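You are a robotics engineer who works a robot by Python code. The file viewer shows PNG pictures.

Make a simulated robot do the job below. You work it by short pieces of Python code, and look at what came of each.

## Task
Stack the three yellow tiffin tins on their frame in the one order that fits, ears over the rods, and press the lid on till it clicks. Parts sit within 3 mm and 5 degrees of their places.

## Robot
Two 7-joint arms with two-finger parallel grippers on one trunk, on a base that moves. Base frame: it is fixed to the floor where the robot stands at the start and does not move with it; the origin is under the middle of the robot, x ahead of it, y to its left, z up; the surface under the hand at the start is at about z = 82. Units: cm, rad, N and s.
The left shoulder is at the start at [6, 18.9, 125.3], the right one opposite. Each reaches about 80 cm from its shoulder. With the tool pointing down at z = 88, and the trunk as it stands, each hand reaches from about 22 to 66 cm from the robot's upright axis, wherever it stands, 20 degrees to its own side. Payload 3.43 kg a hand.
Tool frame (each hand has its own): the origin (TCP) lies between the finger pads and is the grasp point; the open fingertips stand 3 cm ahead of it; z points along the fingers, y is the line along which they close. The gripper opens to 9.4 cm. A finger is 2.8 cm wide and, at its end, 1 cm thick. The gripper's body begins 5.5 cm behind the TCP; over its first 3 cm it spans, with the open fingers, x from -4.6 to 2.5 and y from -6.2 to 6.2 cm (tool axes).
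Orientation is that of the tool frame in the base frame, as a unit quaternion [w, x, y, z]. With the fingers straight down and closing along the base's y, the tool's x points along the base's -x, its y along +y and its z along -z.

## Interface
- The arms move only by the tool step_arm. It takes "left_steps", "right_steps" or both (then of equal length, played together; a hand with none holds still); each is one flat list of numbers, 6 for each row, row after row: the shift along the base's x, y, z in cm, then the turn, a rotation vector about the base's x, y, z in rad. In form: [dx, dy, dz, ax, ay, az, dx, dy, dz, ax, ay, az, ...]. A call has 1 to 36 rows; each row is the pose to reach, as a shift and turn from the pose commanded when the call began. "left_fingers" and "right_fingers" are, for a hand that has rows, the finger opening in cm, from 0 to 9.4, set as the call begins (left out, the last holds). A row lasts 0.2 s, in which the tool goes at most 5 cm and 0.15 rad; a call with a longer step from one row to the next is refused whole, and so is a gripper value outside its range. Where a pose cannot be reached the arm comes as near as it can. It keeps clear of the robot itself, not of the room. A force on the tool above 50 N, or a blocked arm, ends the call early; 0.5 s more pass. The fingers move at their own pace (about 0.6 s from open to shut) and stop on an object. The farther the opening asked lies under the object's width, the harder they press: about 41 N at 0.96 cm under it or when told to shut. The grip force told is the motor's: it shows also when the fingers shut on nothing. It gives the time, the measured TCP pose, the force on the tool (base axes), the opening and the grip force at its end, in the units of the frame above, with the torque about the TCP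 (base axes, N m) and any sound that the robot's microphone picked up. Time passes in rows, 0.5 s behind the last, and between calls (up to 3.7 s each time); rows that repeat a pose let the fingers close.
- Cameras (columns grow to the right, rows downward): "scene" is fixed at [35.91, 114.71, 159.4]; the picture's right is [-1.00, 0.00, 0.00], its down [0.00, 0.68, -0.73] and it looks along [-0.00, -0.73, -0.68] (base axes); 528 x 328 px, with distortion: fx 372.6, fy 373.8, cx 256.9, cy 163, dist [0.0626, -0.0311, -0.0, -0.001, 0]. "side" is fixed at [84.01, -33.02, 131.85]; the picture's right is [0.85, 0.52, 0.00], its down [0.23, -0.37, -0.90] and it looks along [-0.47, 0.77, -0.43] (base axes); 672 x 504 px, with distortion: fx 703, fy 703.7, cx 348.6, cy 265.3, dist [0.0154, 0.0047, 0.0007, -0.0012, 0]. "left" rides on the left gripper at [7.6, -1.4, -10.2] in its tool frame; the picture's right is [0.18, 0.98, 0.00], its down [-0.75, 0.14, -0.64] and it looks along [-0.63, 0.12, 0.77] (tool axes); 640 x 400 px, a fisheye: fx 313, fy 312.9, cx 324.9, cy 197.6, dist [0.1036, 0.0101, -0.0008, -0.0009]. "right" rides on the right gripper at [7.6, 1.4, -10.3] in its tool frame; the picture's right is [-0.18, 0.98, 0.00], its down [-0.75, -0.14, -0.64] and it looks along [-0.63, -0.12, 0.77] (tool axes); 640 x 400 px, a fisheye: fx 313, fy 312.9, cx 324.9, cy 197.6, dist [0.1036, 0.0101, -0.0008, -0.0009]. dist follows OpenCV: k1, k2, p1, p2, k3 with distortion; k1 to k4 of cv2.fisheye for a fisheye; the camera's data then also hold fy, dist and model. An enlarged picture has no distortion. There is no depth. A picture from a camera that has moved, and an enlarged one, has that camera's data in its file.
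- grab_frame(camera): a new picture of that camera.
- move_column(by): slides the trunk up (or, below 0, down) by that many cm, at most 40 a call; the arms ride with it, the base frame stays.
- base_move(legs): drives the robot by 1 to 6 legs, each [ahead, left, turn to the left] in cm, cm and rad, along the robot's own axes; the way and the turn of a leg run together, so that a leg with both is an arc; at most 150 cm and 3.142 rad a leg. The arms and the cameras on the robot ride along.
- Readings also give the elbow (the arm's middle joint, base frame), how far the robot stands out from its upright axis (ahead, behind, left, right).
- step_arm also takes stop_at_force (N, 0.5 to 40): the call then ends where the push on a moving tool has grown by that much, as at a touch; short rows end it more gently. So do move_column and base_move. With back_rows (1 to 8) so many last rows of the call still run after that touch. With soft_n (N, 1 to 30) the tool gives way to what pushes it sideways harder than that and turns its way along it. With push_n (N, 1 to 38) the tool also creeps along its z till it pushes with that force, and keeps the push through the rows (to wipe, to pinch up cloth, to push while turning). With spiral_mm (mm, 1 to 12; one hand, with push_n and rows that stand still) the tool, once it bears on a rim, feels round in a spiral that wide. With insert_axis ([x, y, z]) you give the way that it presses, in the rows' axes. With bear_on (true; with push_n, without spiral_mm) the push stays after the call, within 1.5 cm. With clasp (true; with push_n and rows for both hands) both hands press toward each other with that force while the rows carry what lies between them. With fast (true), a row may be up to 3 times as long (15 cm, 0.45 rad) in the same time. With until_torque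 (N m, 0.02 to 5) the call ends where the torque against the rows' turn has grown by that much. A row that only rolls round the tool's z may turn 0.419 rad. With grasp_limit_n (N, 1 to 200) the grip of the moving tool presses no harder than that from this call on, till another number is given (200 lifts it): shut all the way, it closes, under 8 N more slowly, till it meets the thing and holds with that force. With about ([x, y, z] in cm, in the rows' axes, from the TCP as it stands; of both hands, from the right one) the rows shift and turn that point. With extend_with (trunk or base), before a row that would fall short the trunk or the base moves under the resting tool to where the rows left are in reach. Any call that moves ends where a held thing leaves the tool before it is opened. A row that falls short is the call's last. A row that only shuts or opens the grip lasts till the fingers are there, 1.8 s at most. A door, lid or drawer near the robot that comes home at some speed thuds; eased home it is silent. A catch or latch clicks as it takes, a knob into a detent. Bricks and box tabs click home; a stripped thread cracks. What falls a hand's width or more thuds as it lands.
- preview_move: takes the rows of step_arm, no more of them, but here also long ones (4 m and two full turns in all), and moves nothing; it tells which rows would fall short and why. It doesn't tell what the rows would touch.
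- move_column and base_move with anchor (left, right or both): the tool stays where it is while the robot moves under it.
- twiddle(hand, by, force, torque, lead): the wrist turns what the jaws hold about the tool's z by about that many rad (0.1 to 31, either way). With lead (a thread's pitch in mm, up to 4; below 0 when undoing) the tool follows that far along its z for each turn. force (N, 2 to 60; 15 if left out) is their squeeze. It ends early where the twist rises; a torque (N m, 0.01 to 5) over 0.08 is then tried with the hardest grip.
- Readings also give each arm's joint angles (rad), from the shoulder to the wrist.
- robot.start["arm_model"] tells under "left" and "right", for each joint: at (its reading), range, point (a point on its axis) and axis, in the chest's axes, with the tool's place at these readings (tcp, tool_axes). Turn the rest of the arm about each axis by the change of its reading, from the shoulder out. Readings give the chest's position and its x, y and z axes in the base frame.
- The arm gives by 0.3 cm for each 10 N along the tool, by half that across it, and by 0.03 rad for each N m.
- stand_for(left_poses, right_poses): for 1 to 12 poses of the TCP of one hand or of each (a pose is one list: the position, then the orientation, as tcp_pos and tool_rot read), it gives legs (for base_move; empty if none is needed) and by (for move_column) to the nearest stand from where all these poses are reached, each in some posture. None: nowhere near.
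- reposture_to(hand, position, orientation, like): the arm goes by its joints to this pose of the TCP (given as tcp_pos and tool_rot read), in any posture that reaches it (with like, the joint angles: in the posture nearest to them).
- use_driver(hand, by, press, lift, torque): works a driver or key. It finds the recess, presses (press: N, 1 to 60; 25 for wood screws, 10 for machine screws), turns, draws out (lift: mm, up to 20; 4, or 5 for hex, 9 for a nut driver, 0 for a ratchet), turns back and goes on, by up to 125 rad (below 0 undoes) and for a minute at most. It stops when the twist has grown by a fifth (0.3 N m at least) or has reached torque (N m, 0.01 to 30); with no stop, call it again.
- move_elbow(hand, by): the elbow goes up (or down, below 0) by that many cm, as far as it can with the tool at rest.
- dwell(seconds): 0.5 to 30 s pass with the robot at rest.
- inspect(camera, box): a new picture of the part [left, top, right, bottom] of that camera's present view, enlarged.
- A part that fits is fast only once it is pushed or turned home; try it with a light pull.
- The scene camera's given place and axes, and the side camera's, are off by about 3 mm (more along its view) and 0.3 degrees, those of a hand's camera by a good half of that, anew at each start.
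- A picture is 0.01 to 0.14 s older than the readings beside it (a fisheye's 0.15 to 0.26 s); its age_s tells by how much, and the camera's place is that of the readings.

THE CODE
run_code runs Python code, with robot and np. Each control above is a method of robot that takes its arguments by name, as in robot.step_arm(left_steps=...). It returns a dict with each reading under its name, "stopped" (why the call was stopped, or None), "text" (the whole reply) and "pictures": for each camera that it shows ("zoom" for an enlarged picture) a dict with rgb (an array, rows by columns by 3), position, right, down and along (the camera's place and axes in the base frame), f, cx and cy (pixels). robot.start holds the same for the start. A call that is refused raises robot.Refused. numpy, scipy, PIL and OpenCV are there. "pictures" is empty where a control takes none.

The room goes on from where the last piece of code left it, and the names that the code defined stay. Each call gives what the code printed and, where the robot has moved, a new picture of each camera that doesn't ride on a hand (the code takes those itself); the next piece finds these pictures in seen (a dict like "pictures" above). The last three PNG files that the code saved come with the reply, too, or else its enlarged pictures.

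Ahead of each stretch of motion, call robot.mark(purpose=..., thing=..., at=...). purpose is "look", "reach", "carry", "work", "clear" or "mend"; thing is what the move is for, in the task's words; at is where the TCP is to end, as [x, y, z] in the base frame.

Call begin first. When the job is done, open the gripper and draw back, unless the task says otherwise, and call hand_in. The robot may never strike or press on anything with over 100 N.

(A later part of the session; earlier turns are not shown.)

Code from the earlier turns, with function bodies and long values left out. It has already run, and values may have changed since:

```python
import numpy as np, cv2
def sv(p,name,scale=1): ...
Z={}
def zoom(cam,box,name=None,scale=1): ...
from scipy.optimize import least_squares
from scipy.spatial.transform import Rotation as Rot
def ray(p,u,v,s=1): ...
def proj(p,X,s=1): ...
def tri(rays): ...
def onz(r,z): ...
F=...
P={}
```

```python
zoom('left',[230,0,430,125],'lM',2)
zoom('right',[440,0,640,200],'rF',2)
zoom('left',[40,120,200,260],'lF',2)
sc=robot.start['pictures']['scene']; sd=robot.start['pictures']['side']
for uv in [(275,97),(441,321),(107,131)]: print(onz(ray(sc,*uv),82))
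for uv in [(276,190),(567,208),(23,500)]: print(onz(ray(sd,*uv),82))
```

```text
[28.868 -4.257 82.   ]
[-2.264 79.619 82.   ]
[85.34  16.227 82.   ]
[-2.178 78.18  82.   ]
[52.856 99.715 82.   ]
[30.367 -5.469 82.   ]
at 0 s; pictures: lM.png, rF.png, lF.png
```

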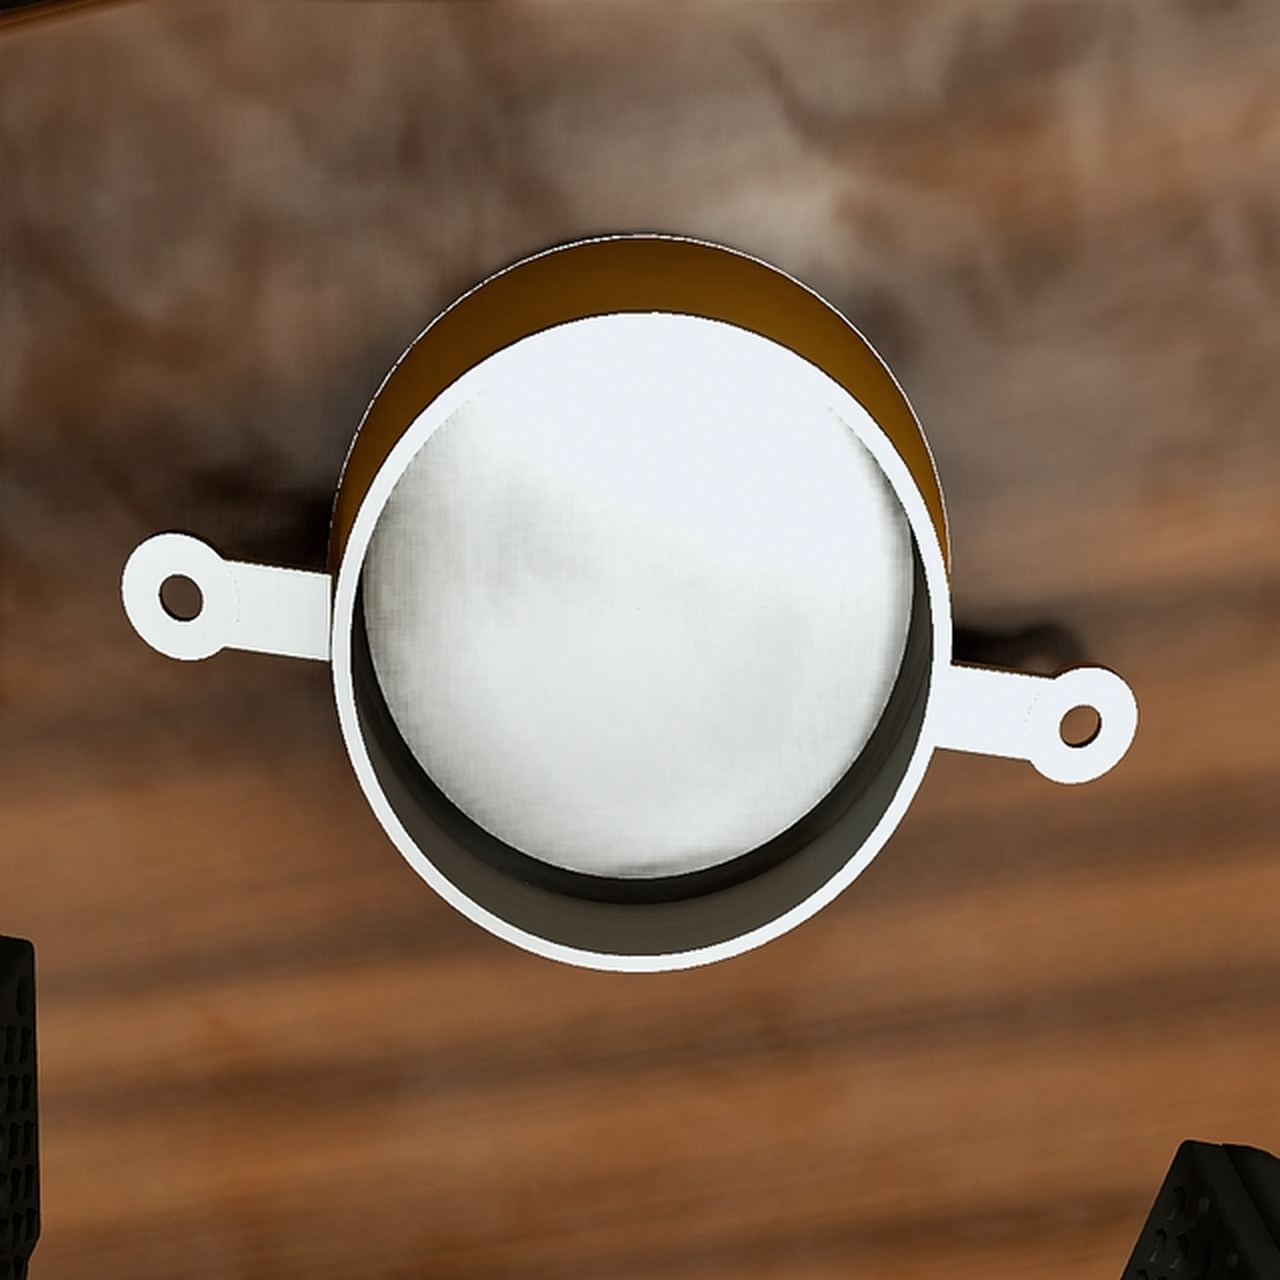

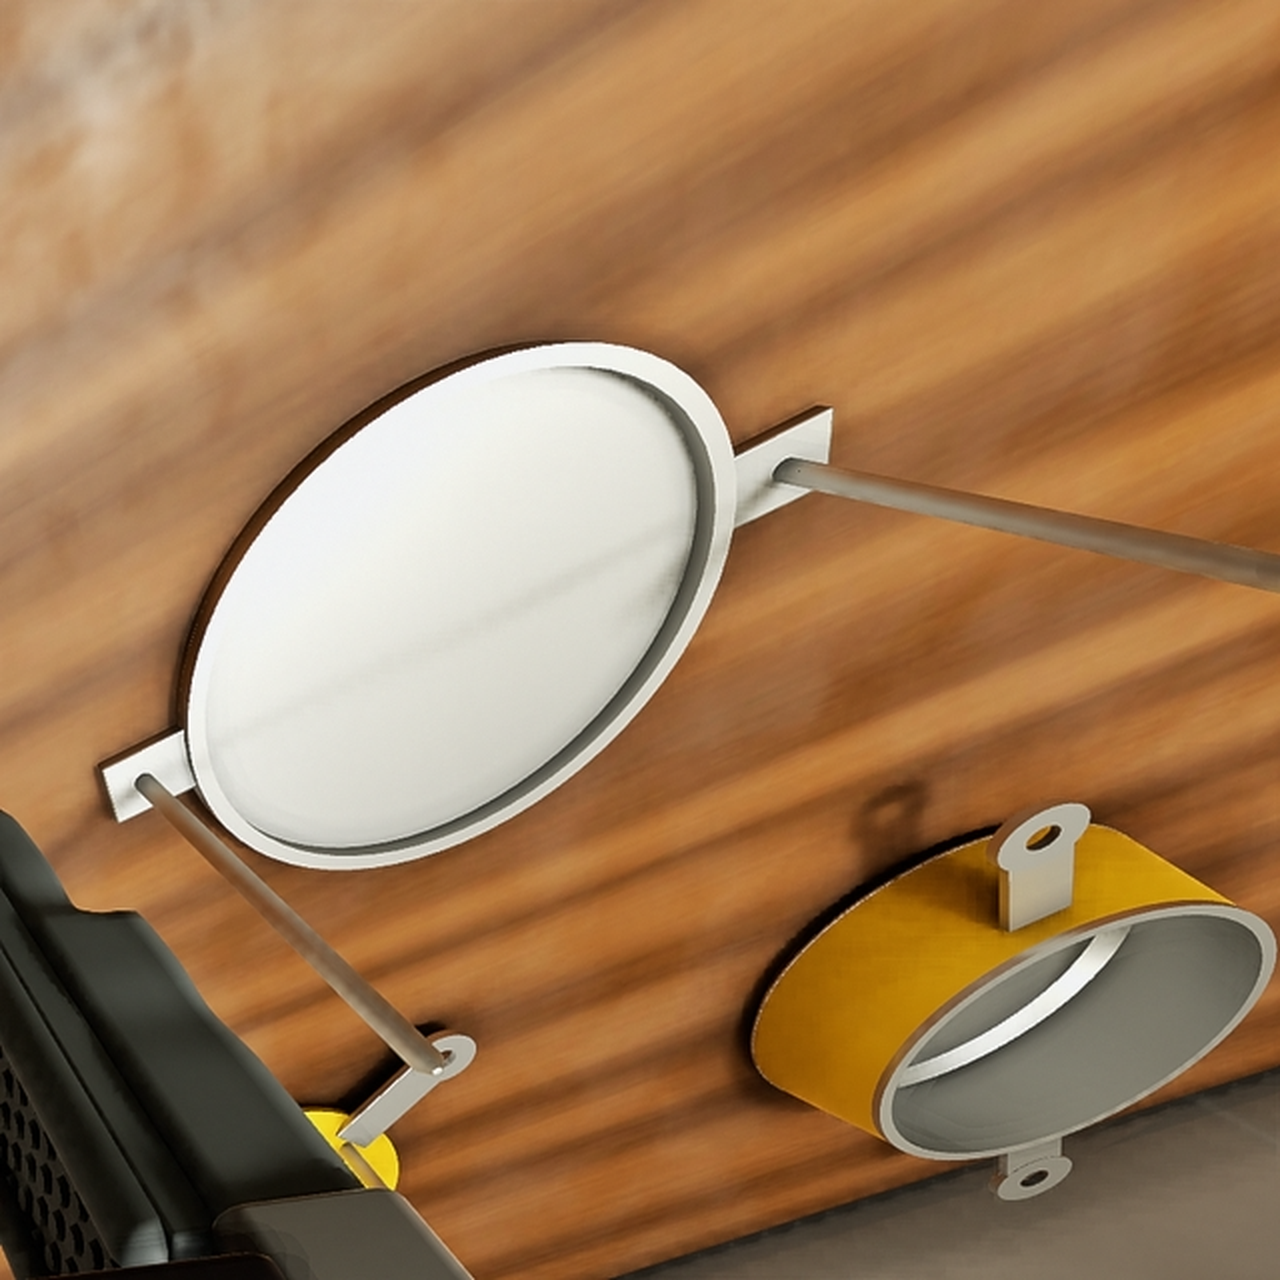

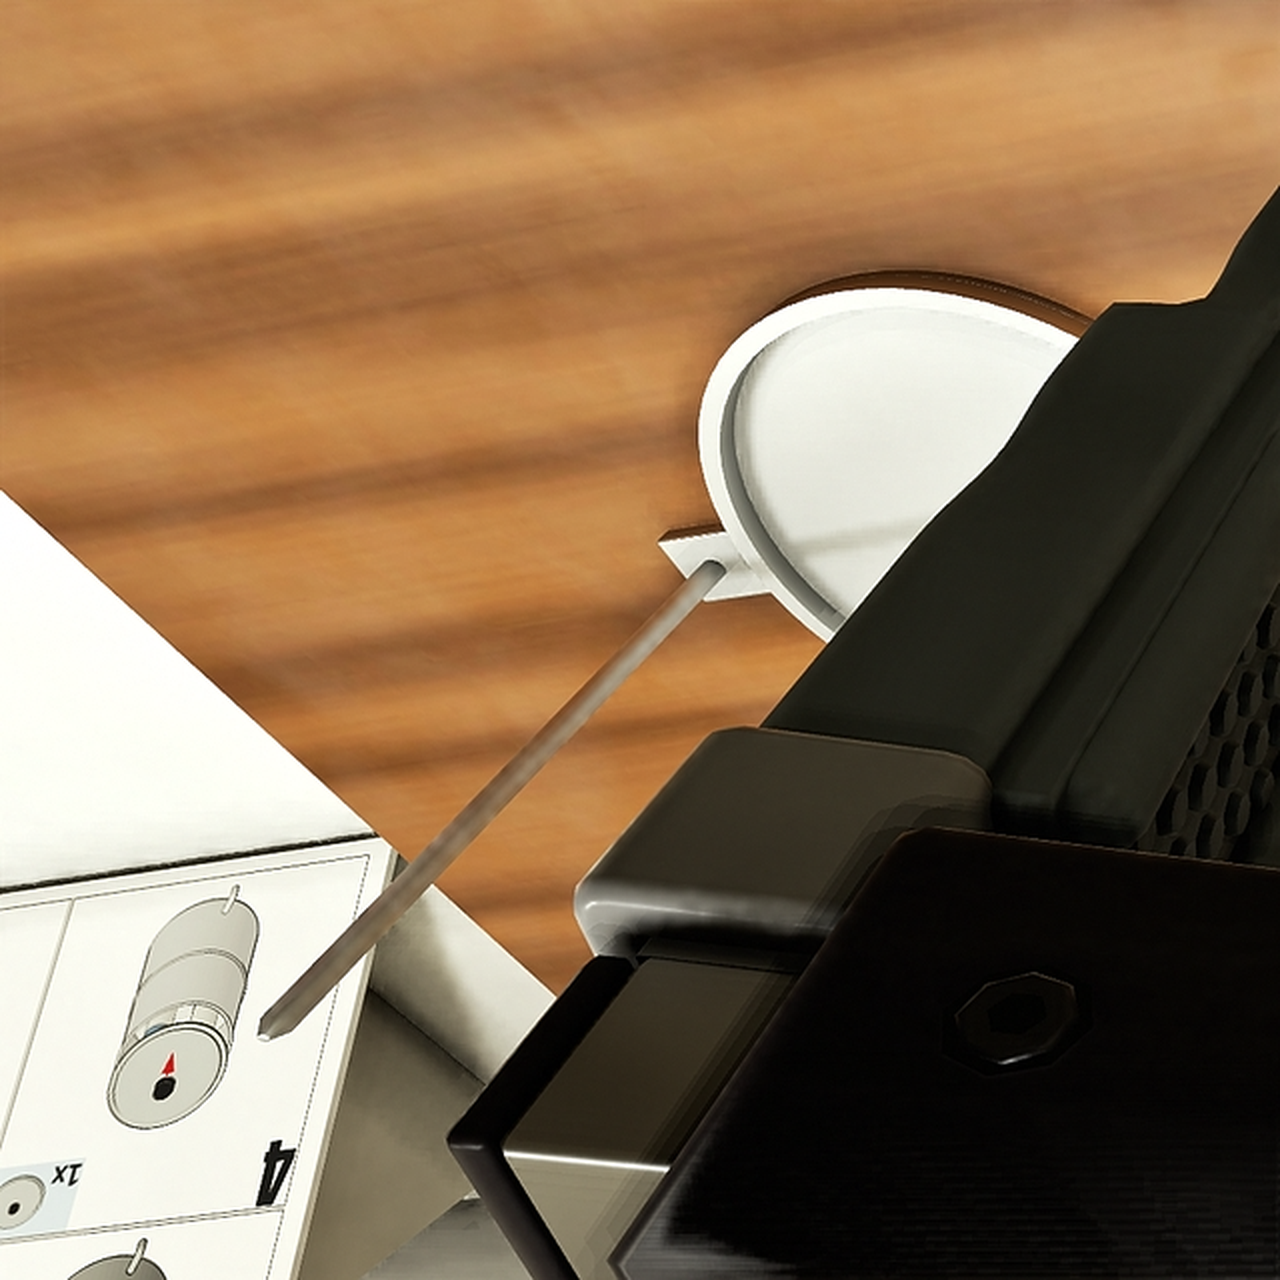

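```python
F['M1'].append(('lM',181,597)); F['M2'].append(('lM',1080,724))
F['Ab']+= [('rF',146,784),('lF',714,570)]; F['Bb'].append(('rF',790,472))
F['At']+= [('rF',438,1070),('lF',263,1036)]
F['S1'].append(('rF',1043,837)); F['S2'].append(('rF',1034,1178))
zoom('left',[335,180,435,260],'lL',2)
CAMS={'d':0,'s':1,'l':2,'r':3}
def corr(p,c):
    q=dict(p); R=Rot.from_rotvec(c[3:]).as_matrix()
    q['position']=np.array(p['position'])+c[:3]
    for a in('right','down','along'): q[a]=R@np.array(p[a])
    return q
def BA():
    keys=list(F)
    def res(x):
        C=x[:24].reshape(4,6); X=dict(zip(keys,x[24:].reshape(-1,3))); r=[]
        for k in keys:
            for n,u,v in F[k]:
                p=corr(Z[n],C[CAMS[n[0]]]); r+=list((proj(p,X[k],2)[0]-[u,v])/1.5)
        for i,(sp,sr) in enumerate([(0.25,0.004),(0.25,0.004),(0.13,0.003),(0.13,0.003)]):
            r+=list(C[i,:3]/sp)+list(C[i,3:]/sr)
        pairs=[('At','Bt'),('Ab','Bb'),('M1','M2'),('L1','L2'),('S1','S2'),('D1','D2')]
        ds=np.array([np.linalg.norm(X[a]-X[b]) for a,b in pairs]); r+=list((ds-ds.mean())/0.02)
        r+=[(X[a][2]-X[b][2])/0.02 for a,b in pairs]
        r+=list((X['At']-X['Ab'])[:2]/0.03)+list((X['Bt']-X['Bb'])[:2]/0.03)
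        r+=[(X['M1'][2]-X['L1'][2])/0.03,(X['M1'][2]-X['S1'][2])/0.03]
        return np.array(r)
    x0=np.concatenate([np.zeros(24)]+[P[k] for k in keys])
    s=least_squares(res,x0,x_scale='jac')
    return s.x[:24].reshape(4,6),dict(zip(keys,s.x[24:].reshape(-1,3))),s
C,PB,s=BA(); print(C,s.cost); print(np.round(s.fun[:70],1))
for k in PB: print(k,PB[k])
for a,b in [('At','Bt'),('Ab','Bb'),('M1','M2'),('L1','L2'),('S1','S2'),('D1','D2')]:
    d=PB[b]-PB[a]; print(a,(PB[a]+PB[b])/2,np.linalg.norm(d),np.degrees(np.arctan2(d[1],d[0])))
def cz(n): return corr(Z[n],C[CAMS[n[0]]])
def fitcirc(n,pts,cxy):
    rs=[ray(cz(n),u,v,2) for u,v in pts]
    f=lambda x:[np.linalg.norm(onz(r,x[0])[:2]-cxy)-x[1] for r in rs]
    s=least_squares(f,[86,6]); return s.x,np.round(s.fun,2)
cen={k:(PB[k+'1']+PB[k+'2'])/2 for k in 'LMSD'}; cen['F']=(PB['At']+PB['Bt']+PB['Ab']+PB['Bb'])/4
print('M out',fitcirc('dM',[(255,385),(1102,355),(710,209),(660,532)],cen['M'][:2]))
print('M in',fitcirc('dM',[(280,385),(1077,355),(710,219),(660,522)],cen['M'][:2]))
print('M bot',fitcirc('dM',[(227,700),(1156,670),(660,882)],cen['M'][:2]))
print('L out',fitcirc('dL',[(212,310),(1104,365),(600,170),(720,506)],cen['L'][:2]))
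print('L in',fitcirc('dL',[(236,312),(1080,362),(600,179),(720,496)],cen['L'][:2]))
print('L bot',fitcirc('dL',[(153,600),(1118,670),(710,832)],cen['L'][:2]))
print('S out',fitcirc('dS',[(346,305),(991,360),(620,184),(730,477)],cen['S'][:2]))
print('S in',fitcirc('dS',[(368,303),(968,358),(620,194),(730,466)],cen['S'][:2]))
print('S bot',fitcirc('dS',[(286,550),(998,630),(700,764)],cen['S'][:2]))
print('D top',fitcirc('dD',[(205,470),(986,560),(520,271),(670,759)],cen['D'][:2]))
print('F out',fitcirc('dF',[(403,740),(945,730),(680,586),(670,893)],cen['F'][:2]))
print('F in',fitcirc('dF',[(422,740),(927,730),(680,596),(670,882)],cen['F'][:2]))
```

```text
[[ 0.341  0.01  -0.116 -0.001  0.002 -0.002]
 [ 0.161 -0.077 -0.57   0.     0.001 -0.001]
 [ 0.002  0.058  0.134 -0.    -0.    -0.001]
 [-0.138 -0.04   0.052 -0.002 -0.001  0.004]] 18.187195786160572
[-0.2  1.  -0.6  0.2  0.6  0.6 -0.2  0.7  0.6 -1.7  0.3 -0.5  0.1 -1.2  0.3 -0.9 -0.   0.5 -0.3  0.4  0.2 -1.1 -0.3 -0.2 -2.  -0.7 -0.4 -0.  -0.6
 -0.4  0.   0.  -0.2 -0.2 -0.3  0.9  0.1  0.1 -0.2  0.   0.1 -0.5  0.3 -0.1  0.1  0.4 -0.5  0.8  0.2 -0.4  1.   0.7  0.6  0.3  0.5  0.2  0.2  0.3
  0.1 -0.2  0.5  0.   0.   0.2 -0.2 -0.1  1.4  0.  -0.5 -0.1]
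At [45.063 20.873 99.119]
Ab [45.092 20.87  82.313]
Bt [39.007 37.448 99.125]
Bb [39.011 37.451 82.32 ]
M1 [19.754 45.259 86.107]
M2 [18.849 62.875 86.11 ]
L1 [40.104 62.737 86.103]
L2 [49.883 77.418 86.104]
S1 [50.093 46.785 86.111]
S2 [65.632 55.133 86.114]
D1 [72.809 23.716 83.108]
D2 [58.089 33.456 83.11 ]
At [42.035 29.16  99.122] 17.64760422797257 110.07205211086017
Ab [42.051 29.161 82.317] 17.660772800644327 110.1391832090554
M1 [19.301 54.067 86.108] 17.638744963024976 92.94209660461283
L1 [44.994 70.078 86.104] 17.639363991648406 56.33290966982775
S1 [57.863 50.959 86.113] 17.63947719894729 28.24660157631476
D1 [65.449 28.586 83.109] 17.65081193945048 146.50884093673486
M out (array([87.099,  5.838]), array([-0.01,  0.  ,  0.  ,  0.  ]))
M in (array([87.086,  5.486]), array([ 0.01,  0.01, -0.01, -0.01]))
M bot (array([82.288,  6.517]), array([-0.,  0., -0.]))
L out (array([87.088,  6.544]), array([ 0.01, -0.01, -0.  , -0.  ]))
L in (array([87.081,  6.184]), array([ 0.02,  0.  , -0.01, -0.01]))
L bot (array([82.291,  7.21 ]), array([ 0.01, -0.01, -0.  ]))
S out (array([87.105,  5.151]), array([-0.01,  0.  ,  0.  ,  0.  ]))
S in (array([87.095,  4.787]), array([-0.  ,  0.01, -0.  , -0.  ]))
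S bot (array([82.304,  5.816]), array([-0.01,  0.01,  0.  ]))
D top (array([82.584,  5.212]), array([-0.02,  0.01,  0.  ,  0.01]))
F out (array([82.584,  7.513]), array([-0.08, -0.09,  0.08,  0.09]))
F in (array([82.549,  7.003]), array([-0.09, -0.07,  0.07,  0.08]))
at 0 s; pictures: lL.png
```

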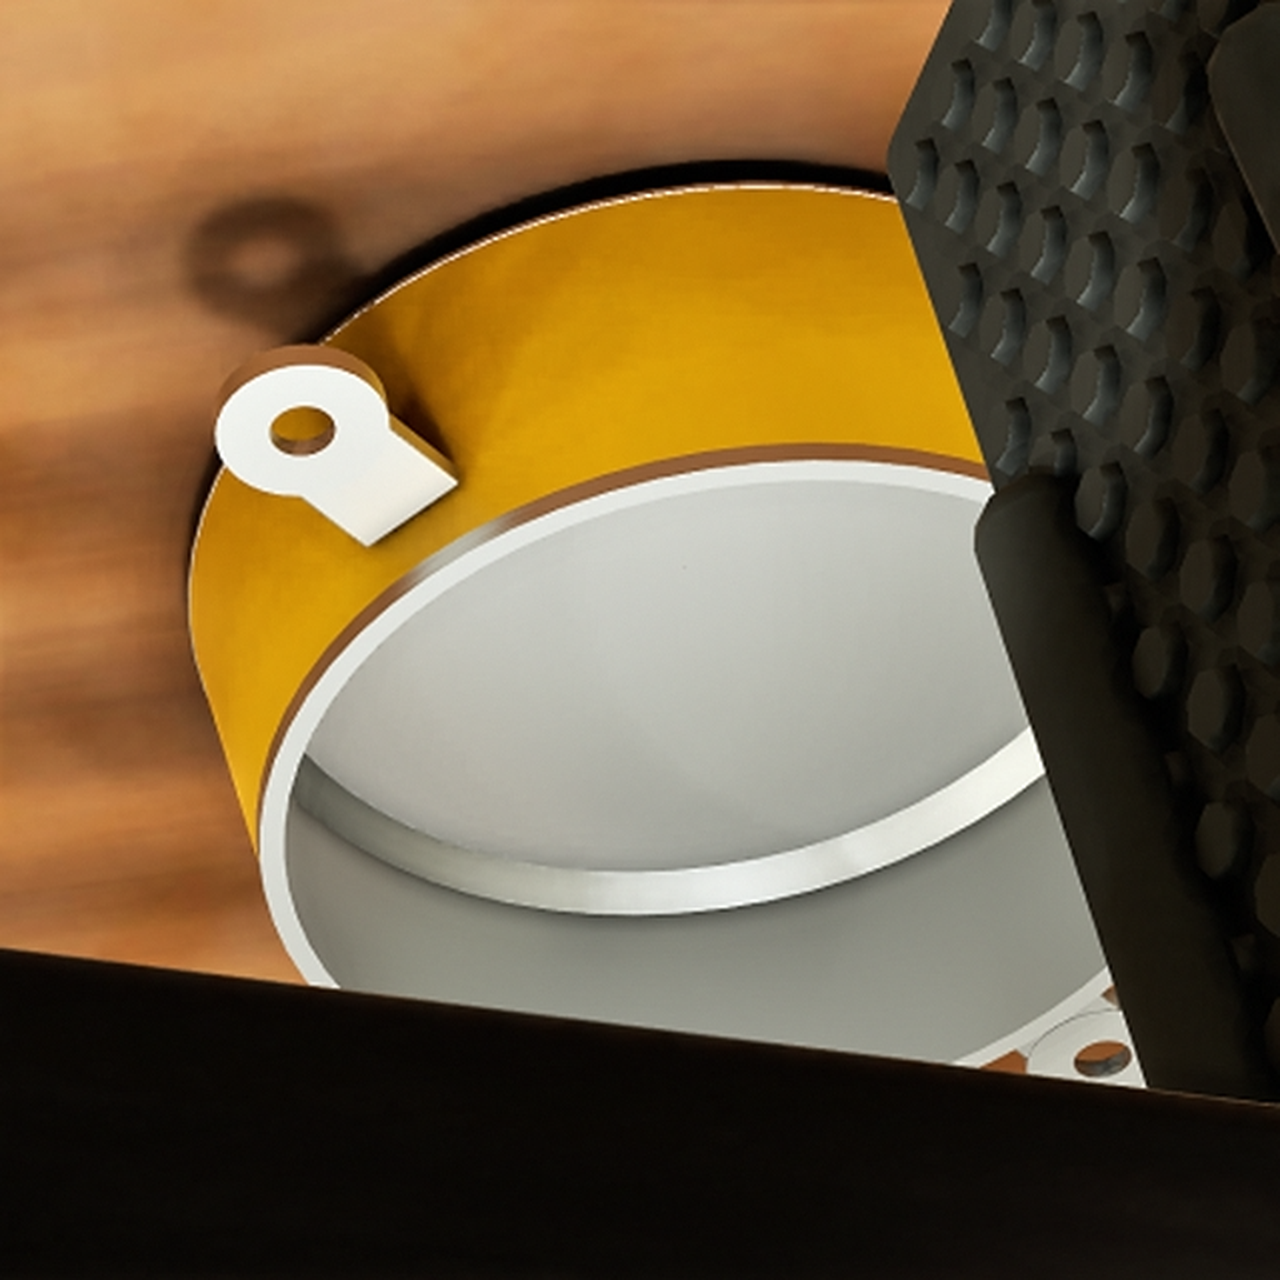

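```python
F['L1'].append(('lL',302,430)); F['L2'].append(('lL',1103,1058))
C,PB,s=BA(); print(C,s.cost)
for a,b in [('At','Bt'),('Ab','Bb'),('M1','M2'),('L1','L2'),('S1','S2'),('D1','D2')]:
    d=PB[b]-PB[a]; print(a,(PB[a]+PB[b])/2,np.linalg.norm(d),np.degrees(np.arctan2(d[1],d[0])))
zoom('side',[0,0,330,290],'dH',2)
zoom('scene',[290,0,450,170],'sH',2)
zoom('scene',[310,120,470,280],'sB',2)
```

```text
[[ 0.359  0.007 -0.115 -0.001  0.002 -0.002]
 [ 0.163 -0.099 -0.545  0.001  0.    -0.001]
 [-0.003  0.058  0.127 -0.    -0.001 -0.001]
 [-0.138 -0.033  0.051 -0.002 -0.001  0.003]] 18.57172563407191
At [42.042 29.163 99.117] 17.646240622066554 110.07092774802479
Ab [42.058 29.163 82.31 ] 17.659495833248833 110.13725816339634
M1 [19.304 54.07  86.105] 17.63789618410477 92.94163061313715
L1 [45.011 70.065 86.103] 17.6372789369785 56.36394624202547
S1 [57.875 50.952 86.11 ] 17.638666799577177 28.2270295118509
D1 [65.459 28.582 83.105] 17.65034339852447 146.50923764810216
at 0 s; pictures: dH.png, sH.png, sB.png
```

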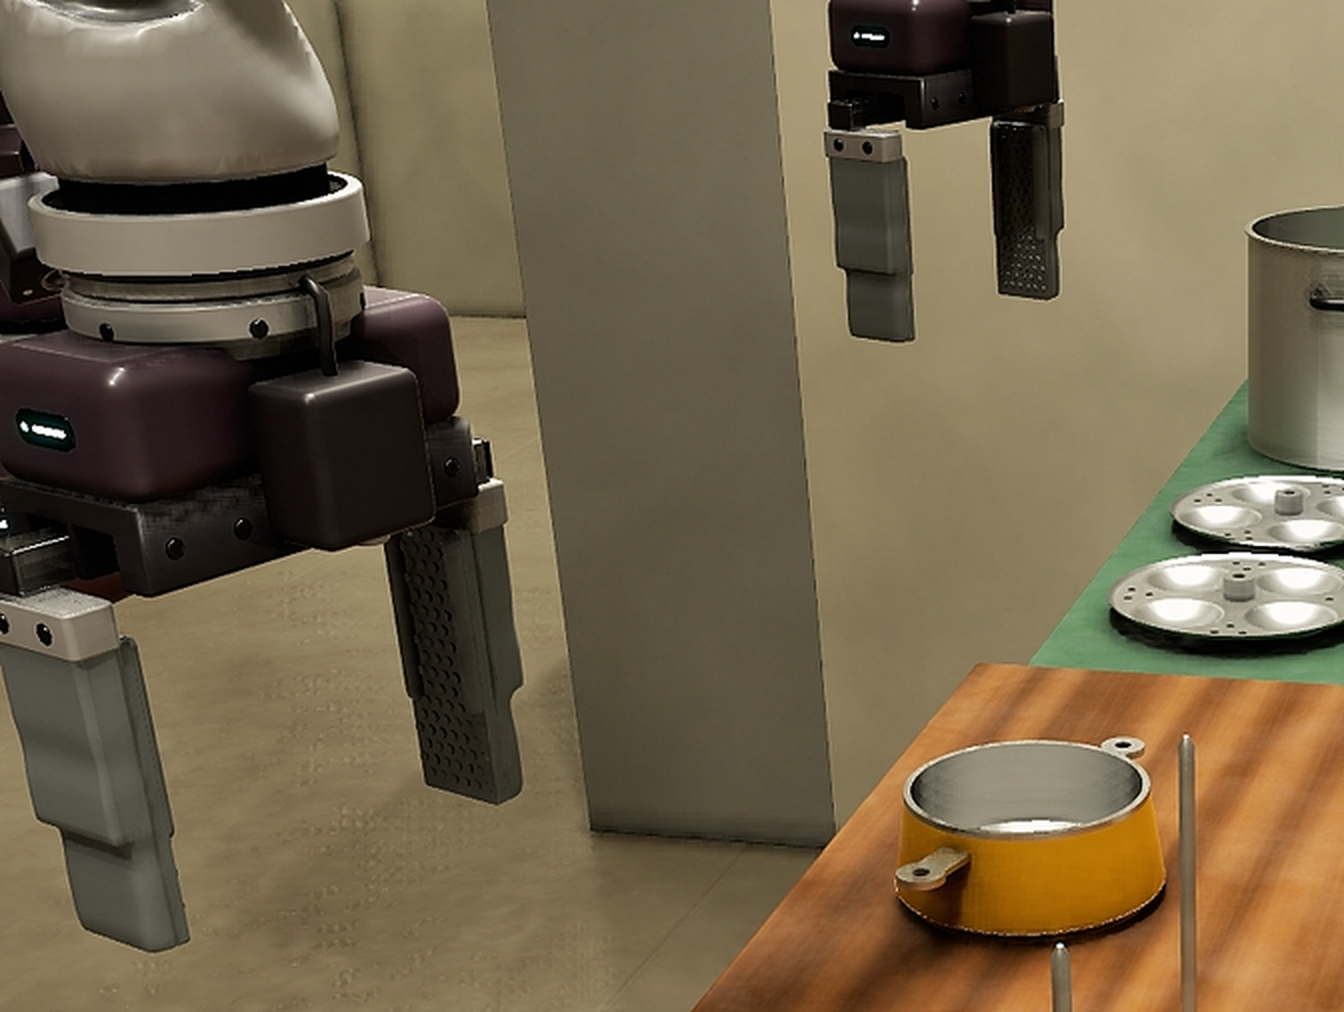

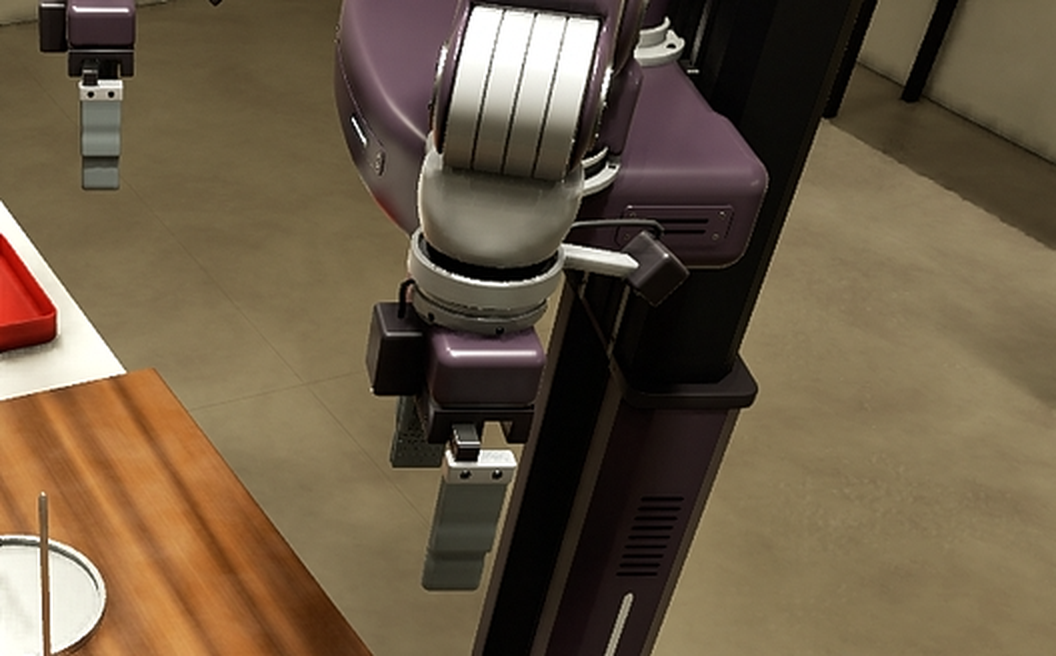

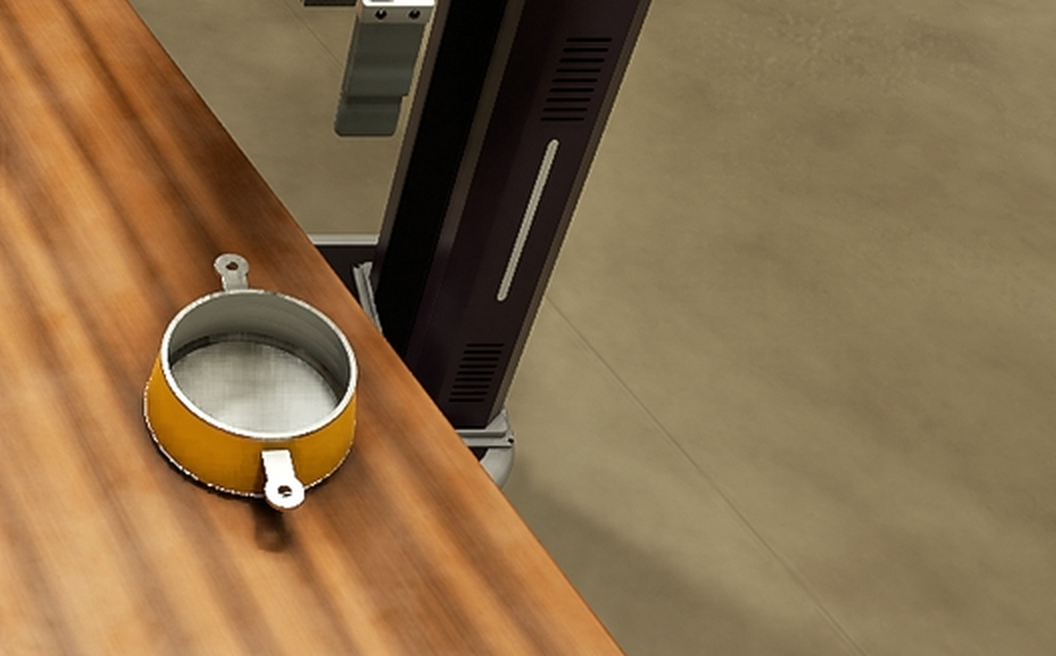

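```python
cen={k:(PB[k+'1']+PB[k+'2'])/2 for k in 'LMSD'}; cen['F']=(PB['At']+PB['Bt'])/2
ang={k:np.degrees(np.arctan2(*(PB[k+'2']-PB[k+'1'])[1::-1])) for k in 'LMSD'}; ang['F']=110.1
RM={'L':6.36,'M':5.66,'S':4.97}
R0=Rot.from_quat([0,1,0,0])
def Rz(d): return Rot.from_euler('z',d,degrees=True)
def q_of(R): q=R.as_quat(); return [q[3],q[0],q[1],q[2]]
def R_of(q): return Rot.from_quat([q[1],q[2],q[3],q[0]])
def wallpose(c,zrim,psi,r,side,depth=0.2,tilt=8.06):
    # side=+1: the tin's middle lies toward the tool's +y
    R=Rz(psi)*R0; y=R.apply([0,1,0]); out=-side*y
    ax=np.cross([0,0,-1],out); R=Rot.from_rotvec(ax*np.radians(tilt))*R
    p=np.array([c[0],c[1],zrim-depth])+out*(r+depth*np.tan(np.radians(8.06)))
    return p,R
poses={}
for i,k in enumerate('LMS'):
    poses[k]=wallpose(cen[k],87.1,ang[k],RM[k],1)
    poses[k+'p']=wallpose(cen['F'],87.3+4.8*i,ang['F'],RM[k],1)
poses['Lh']=wallpose(cen['F'],103,ang['F'],RM['L'],1)
# lid handle
for nm,a,b in [('e1',(731,310),(383,165)),('e2',(515,112),(540,230))]:
    print(nm,tri([ray(cz('dD'),*a,2),ray(cz('sD'),*b,2)]))
poses['D']=(np.array([cen['D'][0],cen['D'][1],88.0]),Rz(ang['D'])*R0)
poses['Dp']=(np.array([cen['F'][0],cen['F'][1],106.0]),Rz(ang['F'])*R0)
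for k,(p,R) in poses.items(): print(k,p,R.apply([0,0,1]))
pl=lambda ks:[list(map(float,list(poses[k][0])+q_of(poses[k][1]))) for k in ks]
for ks in (list(poses),['L','Lp','Lh'],['L','Lp','Lh','M','Mp','S','Sp'],['D','Dp']):
    r=robot.stand_for(left_poses=pl(ks)); print(ks,r['text'] if isinstance(r,dict) else r)
```

```text
e1 (array([67.646, 27.327, 87.333]), [np.float64(0.22231282725590432), np.float64(0.2223128272558834)])
e2 (array([63.432, 29.962, 87.37 ]), [np.float64(0.013899817857535872), np.float64(0.013899817857573275)])
L [50.329 66.527 86.9  ] [ 0.117 -0.078 -0.99 ]
Lp [48.041 31.359 87.1  ] [ 0.132  0.048 -0.99 ]
M [24.985 54.362 86.9  ] [ 0.14   0.007 -0.99 ]
Mp [47.384 31.118 91.9  ] [ 0.132  0.048 -0.99 ]
S [60.239 46.548 86.9  ] [ 0.066 -0.124 -0.99 ]
Sp [46.736 30.881 96.7  ] [ 0.132  0.048 -0.99 ]
Lh [ 48.041  31.359 102.8  ] [ 0.132  0.048 -0.99 ]
D [65.459 28.582 88.   ] [ 0.  0. -1.]
Dp [ 42.042  29.163 106.   ] [ 0.  0. -1.]
['L', 'Lp', 'M', 'Mp', 'S', 'Sp', 'Lh', 'D', 'Dp'] legs: [[7.5, 15.0, 0.0], [0.0, 0.0, -0.262]]
by: -10.0
['L', 'Lp', 'Lh'] legs: [[7.5, 15.0, 0.0], [0.0, 0.0, -0.262]]
by: -10.0
['L', 'Lp', 'Lh', 'M', 'Mp', 'S', 'Sp'] legs: [[7.5, 15.0, 0.0], [0.0, 0.0, -0.262]]
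by: -10.0
['D', 'Dp'] legs: [[7.5, 15.0, 0.0], [0.0, 0.0, -0.262]]
by: -10.0
at 0 s; pictures: scene, side
```

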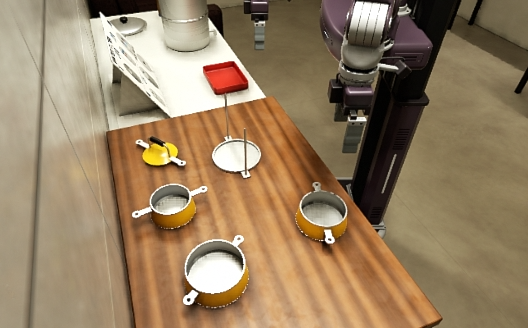

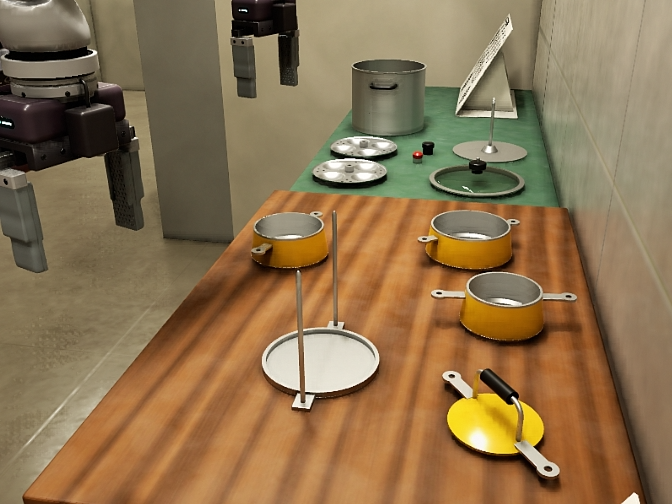

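```python
AM=robot.start['arm_model']['left']
def fk_chest(q,AM=AM):
    R=np.eye(3); t=np.zeros(3)
    for a,p,ax,qq in zip(AM['at'],AM['point'],AM['axis'],q):
        Ri=Rot.from_rotvec(np.array(ax)/np.linalg.norm(ax)*(qq-a)).as_matrix(); p=np.array(p)
        t=t+R@(p-Ri@p); R=R@Ri
    return R@np.array(AM['tcp'])+t, R@np.array(AM['tool_axes']).T
lo,hi=np.array(AM['range']).T
def ik(p,R,stand,dz=0,q0=None):
    Rb=Rz(stand[2]); pc=Rb.inv().apply(np.array(p)-[stand[0],stand[1],125.26+dz]); Rc=(Rb.inv()*R).as_matrix()
    j1=np.arctan2(pc[1]-18.7,pc[0]-5.9); yaw=np.arctan2(-Rc[0,1],Rc[1,1])
    if q0 is None: q0=np.array([j1,0.5,0.3,1.6,0,0.6,np.clip((yaw-j1+np.pi)%(2*np.pi)-np.pi,-2.9,2.9)])
    def f(q):
        a,B=fk_chest(q); return np.concatenate([a-pc,30*Rot.from_matrix(B@Rc.T).as_rotvec(),0.02*(q-q0)])
    s=least_squares(f,np.clip(q0,lo+1e-3,hi-1e-3),bounds=(lo,hi)); return s.x,np.linalg.norm(s.fun[:6])
for st,dz in [((7.5,15,-15),-10),((3,15,-15),0),((4,15,-10),0)]:
    print(st,dz)
    for k,(p,R) in poses.items():
        q,e=ik(p,R,st,dz); print('  ',k,q,round(e,2))
n_=np.array([0.937,0.35]); t_=np.array([-0.35,0.937])
for nn in (75,80,85,95):
    xy=nn*n_+20*t_
    r=robot.stand_for(left_poses=[[float(xy[0]),float(xy[1]),88,0,0,1,0]]); print(nn,r['text'] if isinstance(r,dict) else r)
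```

```text
(7.5, 15, -15) -10
   L [ 1.148  0.918  0.305  1.299  0.242  0.621 -0.1  ] 0.0
   Lp [ 0.219  0.064  1.199  1.626 -0.401  0.134  2.358] 0.0
   M [ 1.656 -0.173  1.424  1.657  0.597  0.244 -0.353] 0.0
   Mp [ 0.21   0.055  0.918  1.891 -0.348  0.157  2.315] 0.0
   S [ 0.668  0.823  0.378  1.407  0.277  0.54  -0.152] 0.0
   Sp [ 0.2    0.063  0.621  2.116 -0.253  0.22   2.228] 0.0
   Lh [ 0.22   0.024  0.403  2.159 -0.126  0.43   2.074] 0.0
   D [0.2   0.903 0.279 1.314 0.002 0.646 2.617] 0.0
   Dp [ 0.165 -0.109  0.32   2.28   0.002  0.651  2.017] 0.0
(3, 15, -15) 0
   L [ 1.078  1.31   0.205  0.993  0.239  0.626 -0.026] 0.0
   Lp [ 0.225  0.909  0.485  1.764  0.342 -0.154  1.616] 0.0
   M [ 1.472  0.8    0.689  1.9   -0.409 -0.328  0.805] 0.0
   Mp [ 0.217  0.33   1.2    1.363 -0.416  0.131  2.376] 0.0
   S [ 0.631  1.243  0.261  1.069  0.263  0.569 -0.099] 0.0
   Sp [ 0.208  0.251  1.014  1.612 -0.379  0.146  2.347] 0.0
   Lh [ 0.226  0.308  0.607  1.885 -0.24   0.218  2.189] 0.0
   D [0.205 1.352 0.14  0.932 0.002 0.718 2.612] 0.0
   Dp [0.18  0.21  0.491 2.096 0.004 0.345 2.   ] 0.0
(4, 15, -10) 0
   L [ 0.972  1.297  0.216  1.007  0.243  0.611 -0.012] 0.0
   Lp [ 0.112  0.496  1.272  1.13  -0.445  0.128  2.423] 0.0
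   M [ 1.353  0.78   0.726  1.896 -0.385 -0.343  0.812] 0.0
   Mp [ 0.103  0.357  1.167  1.365 -0.421  0.137  2.407] 0.0
   S [ 0.524  1.248  0.257  1.062  0.261  0.572 -0.077] 0.0
   Sp [ 0.094  0.277  0.985  1.61  -0.383  0.153  2.377] 0.0
   Lh [ 0.113  0.323  0.595  1.871 -0.242  0.23   2.216] 0.0
   D [0.102 1.379 0.12  0.899 0.002 0.744 2.628] 0.0
   Dp [0.064 0.223 0.485 2.077 0.005 0.357 2.028] 0.0
75 legs: [[7.5, 15.0, 0.0], [0.0, 0.0, -0.262]]
by: -10.0
80 legs: [[15.0, 30.0, 0.0]]
by: -10.0
85 legs: [[15.0, 30.0, 0.0]]
by: -10.0
95 legs: None
by: None
at 0 s; pictures: scene, side
```

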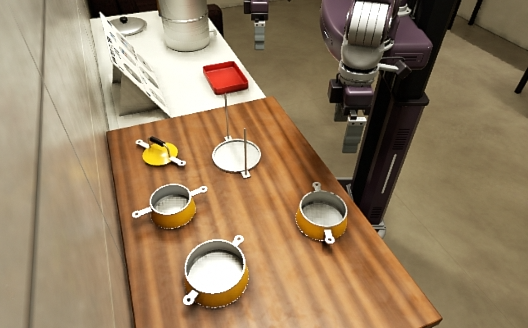

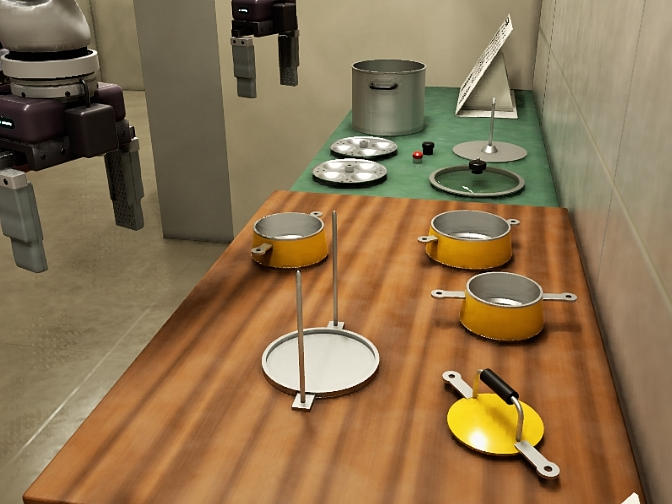

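```python
def show(r,h='left'):
    print('t',r['time_s'],'stopped',r['stopped'],'| pos',r[h+'_tcp_pos'],'rot',r[h+'_tool_rot'],'F',r[h+'_contact_force'],'M',r[h+'_moment'],'gap',r[h+'_finger_gap'],'grip',r[h+'_gripper_force'],'q',r[h+'_joint angles'])
robot.mark(purpose='reach',thing='large yellow tiffin tin',at=[float(v) for v in poses['L'][0]])
r=robot.base_move(legs=[[0,15,-0.262]],anchor='right'); print(r['text'])
if not r['stopped']:
    r=robot.move_column(by=-10,anchor='right'); print(r['text'])
```

```text
time_s: 3.5
left_tcp_pos: [32.28, 61.57, 112.52]
left_tool_rot: [-0.001, 0.13, 0.991, 0.0]
left_contact_force: [0.2, 0.6, -0.6]
left_moment: [0.01, -0.03, 0.0]
left_finger_gap: 9.39
left_gripper_force: 0.0
left_joint angles: [1.25, 0.307, 0.248, 1.915, -0.002, 0.674, -1.248]
left_elbow: [21.38, 45.22, 152.07]
right_tcp_pos: [34.75, 3.09, 109.81]
right_tool_rot: [-0.001, 0.001, 1.0, 0.0]
right_contact_force: [0.5, -0.1, 0.1]
right_moment: [0.01, -0.01, -0.02]
right_finger_gap: 9.4
right_gripper_force: 0.0
right_joint angles: [-0.503, 0.347, 0.185, 2.094, 0.005, 0.515, 0.241]
right_elbow: [18.83, -0.98, 152.03]
trunk travel left (down, up): [-82.5, 16.5]
robot x, y, heading: [1.8, 15.0, -0.261]
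stands out: [40.2, 25.0, 59.1, 27.6]
chest position: [2.07, 14.98, 125.2]
chest axes: [[0.9661, -0.2582, -0.0007], [0.2582, 0.9661, -0.0019], [0.0011, 0.0017, 1.0]]
time_s: 5.6
left_tcp_pos: [32.35, 61.46, 102.48]
left_tool_rot: [-0.001, 0.13, 0.991, 0.0]
left_contact_force: [0.5, 0.2, 0.0]
left_moment: [0.02, -0.01, 0.01]
left_finger_gap: 9.39
left_gripper_force: 0.1
left_joint angles: [1.25, 0.304, 0.26, 1.906, 0.0, 0.672, -1.248]
left_elbow: [21.4, 44.99, 142.07]
right_tcp_pos: [34.82, 3.07, 109.77]
right_tool_rot: [0.0, 0.001, 1.0, 0.001]
right_contact_force: [0.5, 0.0, -0.4]
right_moment: [-0.02, 0.02, 0.0]
right_finger_gap: 9.4
right_gripper_force: 0.0
right_joint angles: [-0.503, 0.182, 0.07, 2.039, 0.002, 0.85, 0.243]
right_elbow: [12.79, -2.51, 145.55]
trunk travel left (down, up): [-72.5, 26.5]
robot x, y, heading: [1.79, 14.98, -0.261]
stands out: [40.1, 25.0, 59.1, 27.6]
chest position: [1.95, 14.99, 115.35]
chest axes: [[0.9661, -0.258, -0.0006], [0.258, 0.9661, -0.0014], [0.0009, 0.0012, 1.0]]
at 6 s; pictures: scene, side
```

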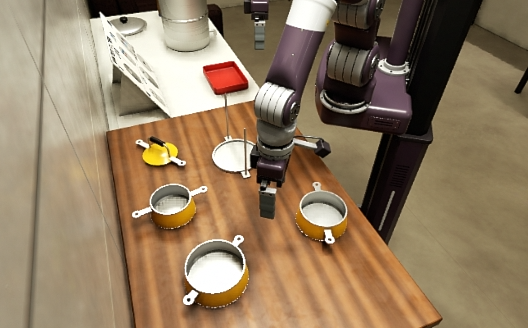

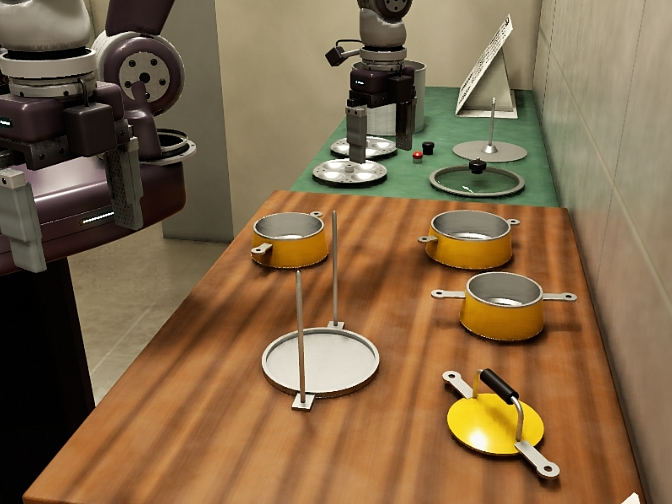

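```python
from scipy.interpolate import CubicSpline, PchipInterpolator
CMD={'p':np.array(r['left_tcp_pos'],float),'R':R_of(r['left_tool_rot'])}
def meas(r): return np.array(r['left_tcp_pos'],float),R_of(r['left_tool_rot'])
def plan(wps,vmax=3.5,wmax=0.12,nmin=3):
    ps=[np.zeros(6)]+[np.concatenate([np.array(p)-CMD['p'],(R*CMD['R'].inv()).as_rotvec()]) for p,R in wps]
    ps=np.array(ps); d=np.diff(ps,axis=0)
    seg=np.maximum(np.linalg.norm(d[:,:3],axis=1)/vmax,np.linalg.norm(d[:,3:],axis=1)/wmax)+1e-6
    s=np.concatenate([[0],np.cumsum(seg)]); f=PchipInterpolator(s,ps) if len(s)>2 else (lambda x:np.outer(x/s[-1],ps[1]))
    for n in range(nmin,60):
        v=np.minimum(1,np.minimum(np.arange(1,n+1),np.arange(n,0,-1))/3.0); u=np.cumsum(v)/v.sum()
        rows=f(u*s[-1]); dd=np.diff(np.vstack([np.zeros(6),rows]),axis=0)
        if np.linalg.norm(dd[:,:3],axis=1).max()<=vmax*1.15 and np.linalg.norm(dd[:,3:],axis=1).max()<=min(0.145,wmax*1.15): break
    return rows
def go(wps,vmax=3.5,wmax=0.12,nmin=3,hold=0,dry=False,**kw):
    rows=plan(wps,vmax,wmax,nmin)
    if hold: rows=np.vstack([rows]+[rows[-1]]*hold)
    flat=[float(x) for x in rows.ravel()]
    if dry:
        print(len(rows),robot.preview_move(left_steps=flat)['text']); return rows+np.concatenate([CMD['p'],np.zeros(3)])
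    r=robot.step_arm(left_steps=flat,**kw)
    if r['stopped']: CMD['p'],CMD['R']=meas(r)
    else: CMD['p'],CMD['R']=np.array(wps[-1][0],float),wps[-1][1]
    show(r); p,R=meas(r); print('  err',p-CMD['p'],np.degrees((R*CMD['R'].inv()).as_rotvec()))
    extra=[l for l in r['text'].split('\n') if not l.startswith(('time_s','left_','right_','trunk travel','robot x','stands out','chest'))]
    if extra: print('  ',extra)
    return r
def back(pose,d): return pose[0]-d*pose[1].apply([0,0,1]),pose[1]
Z['l0']=robot.grab_frame(camera='left')['pictures']['left']; sv(Z['l0'],'l0.png',2)
pre=back(poses['L'],5.5)
print(go([pre],dry=True))
r=go([pre],left_fingers=3.5)
Z['l1']=robot.grab_frame(camera='left')['pictures']['left']; sv(Z['l1'],'l1.png',2)
zoom('side',[400,150,560,290],'dL1',2)
```

```text
12 every row is in reach
[[ 32.928  61.643 102.142  -0.005  -0.002   0.041]
 [ 34.084  62.009 101.467  -0.014  -0.005   0.124]
 [ 35.817  62.559 100.453  -0.028  -0.011   0.249]
 [ 37.551  63.108  99.44   -0.042  -0.016   0.373]
 [ 39.285  63.657  98.426  -0.056  -0.022   0.497]
 [ 41.019  64.207  97.413  -0.07   -0.027   0.621]
 [ 42.752  64.756  96.399  -0.084  -0.033   0.746]
 [ 44.486  65.306  95.386  -0.098  -0.038   0.87 ]
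 [ 46.22   65.855  94.373  -0.112  -0.044   0.994]
 [ 47.954  66.404  93.359  -0.126  -0.049   1.118]
 [ 49.109  66.771  92.683  -0.135  -0.053   1.201]
 [ 49.687  66.954  92.346  -0.139  -0.055   1.243]]
t 9.1 stopped None | pos [49.46, 66.89, 92.51] rot [0.034, -0.471, 0.879, -0.063] F [-0.4, 0.3, -1.2] M [0.0, -0.01, -0.04] gap 3.48 grip 0.1 q [1.08, 0.932, 0.148, 1.257, 0.197, 0.789, 0.026]
  err [-0.227 -0.064  0.164] [-0.064 -0.14   0.006]
   ["left joints allow a turn about the tool's z of: [2.967, -2.967]"]
at 9 s; pictures: scene, side, l0.png, l1.png, dL1.png
```

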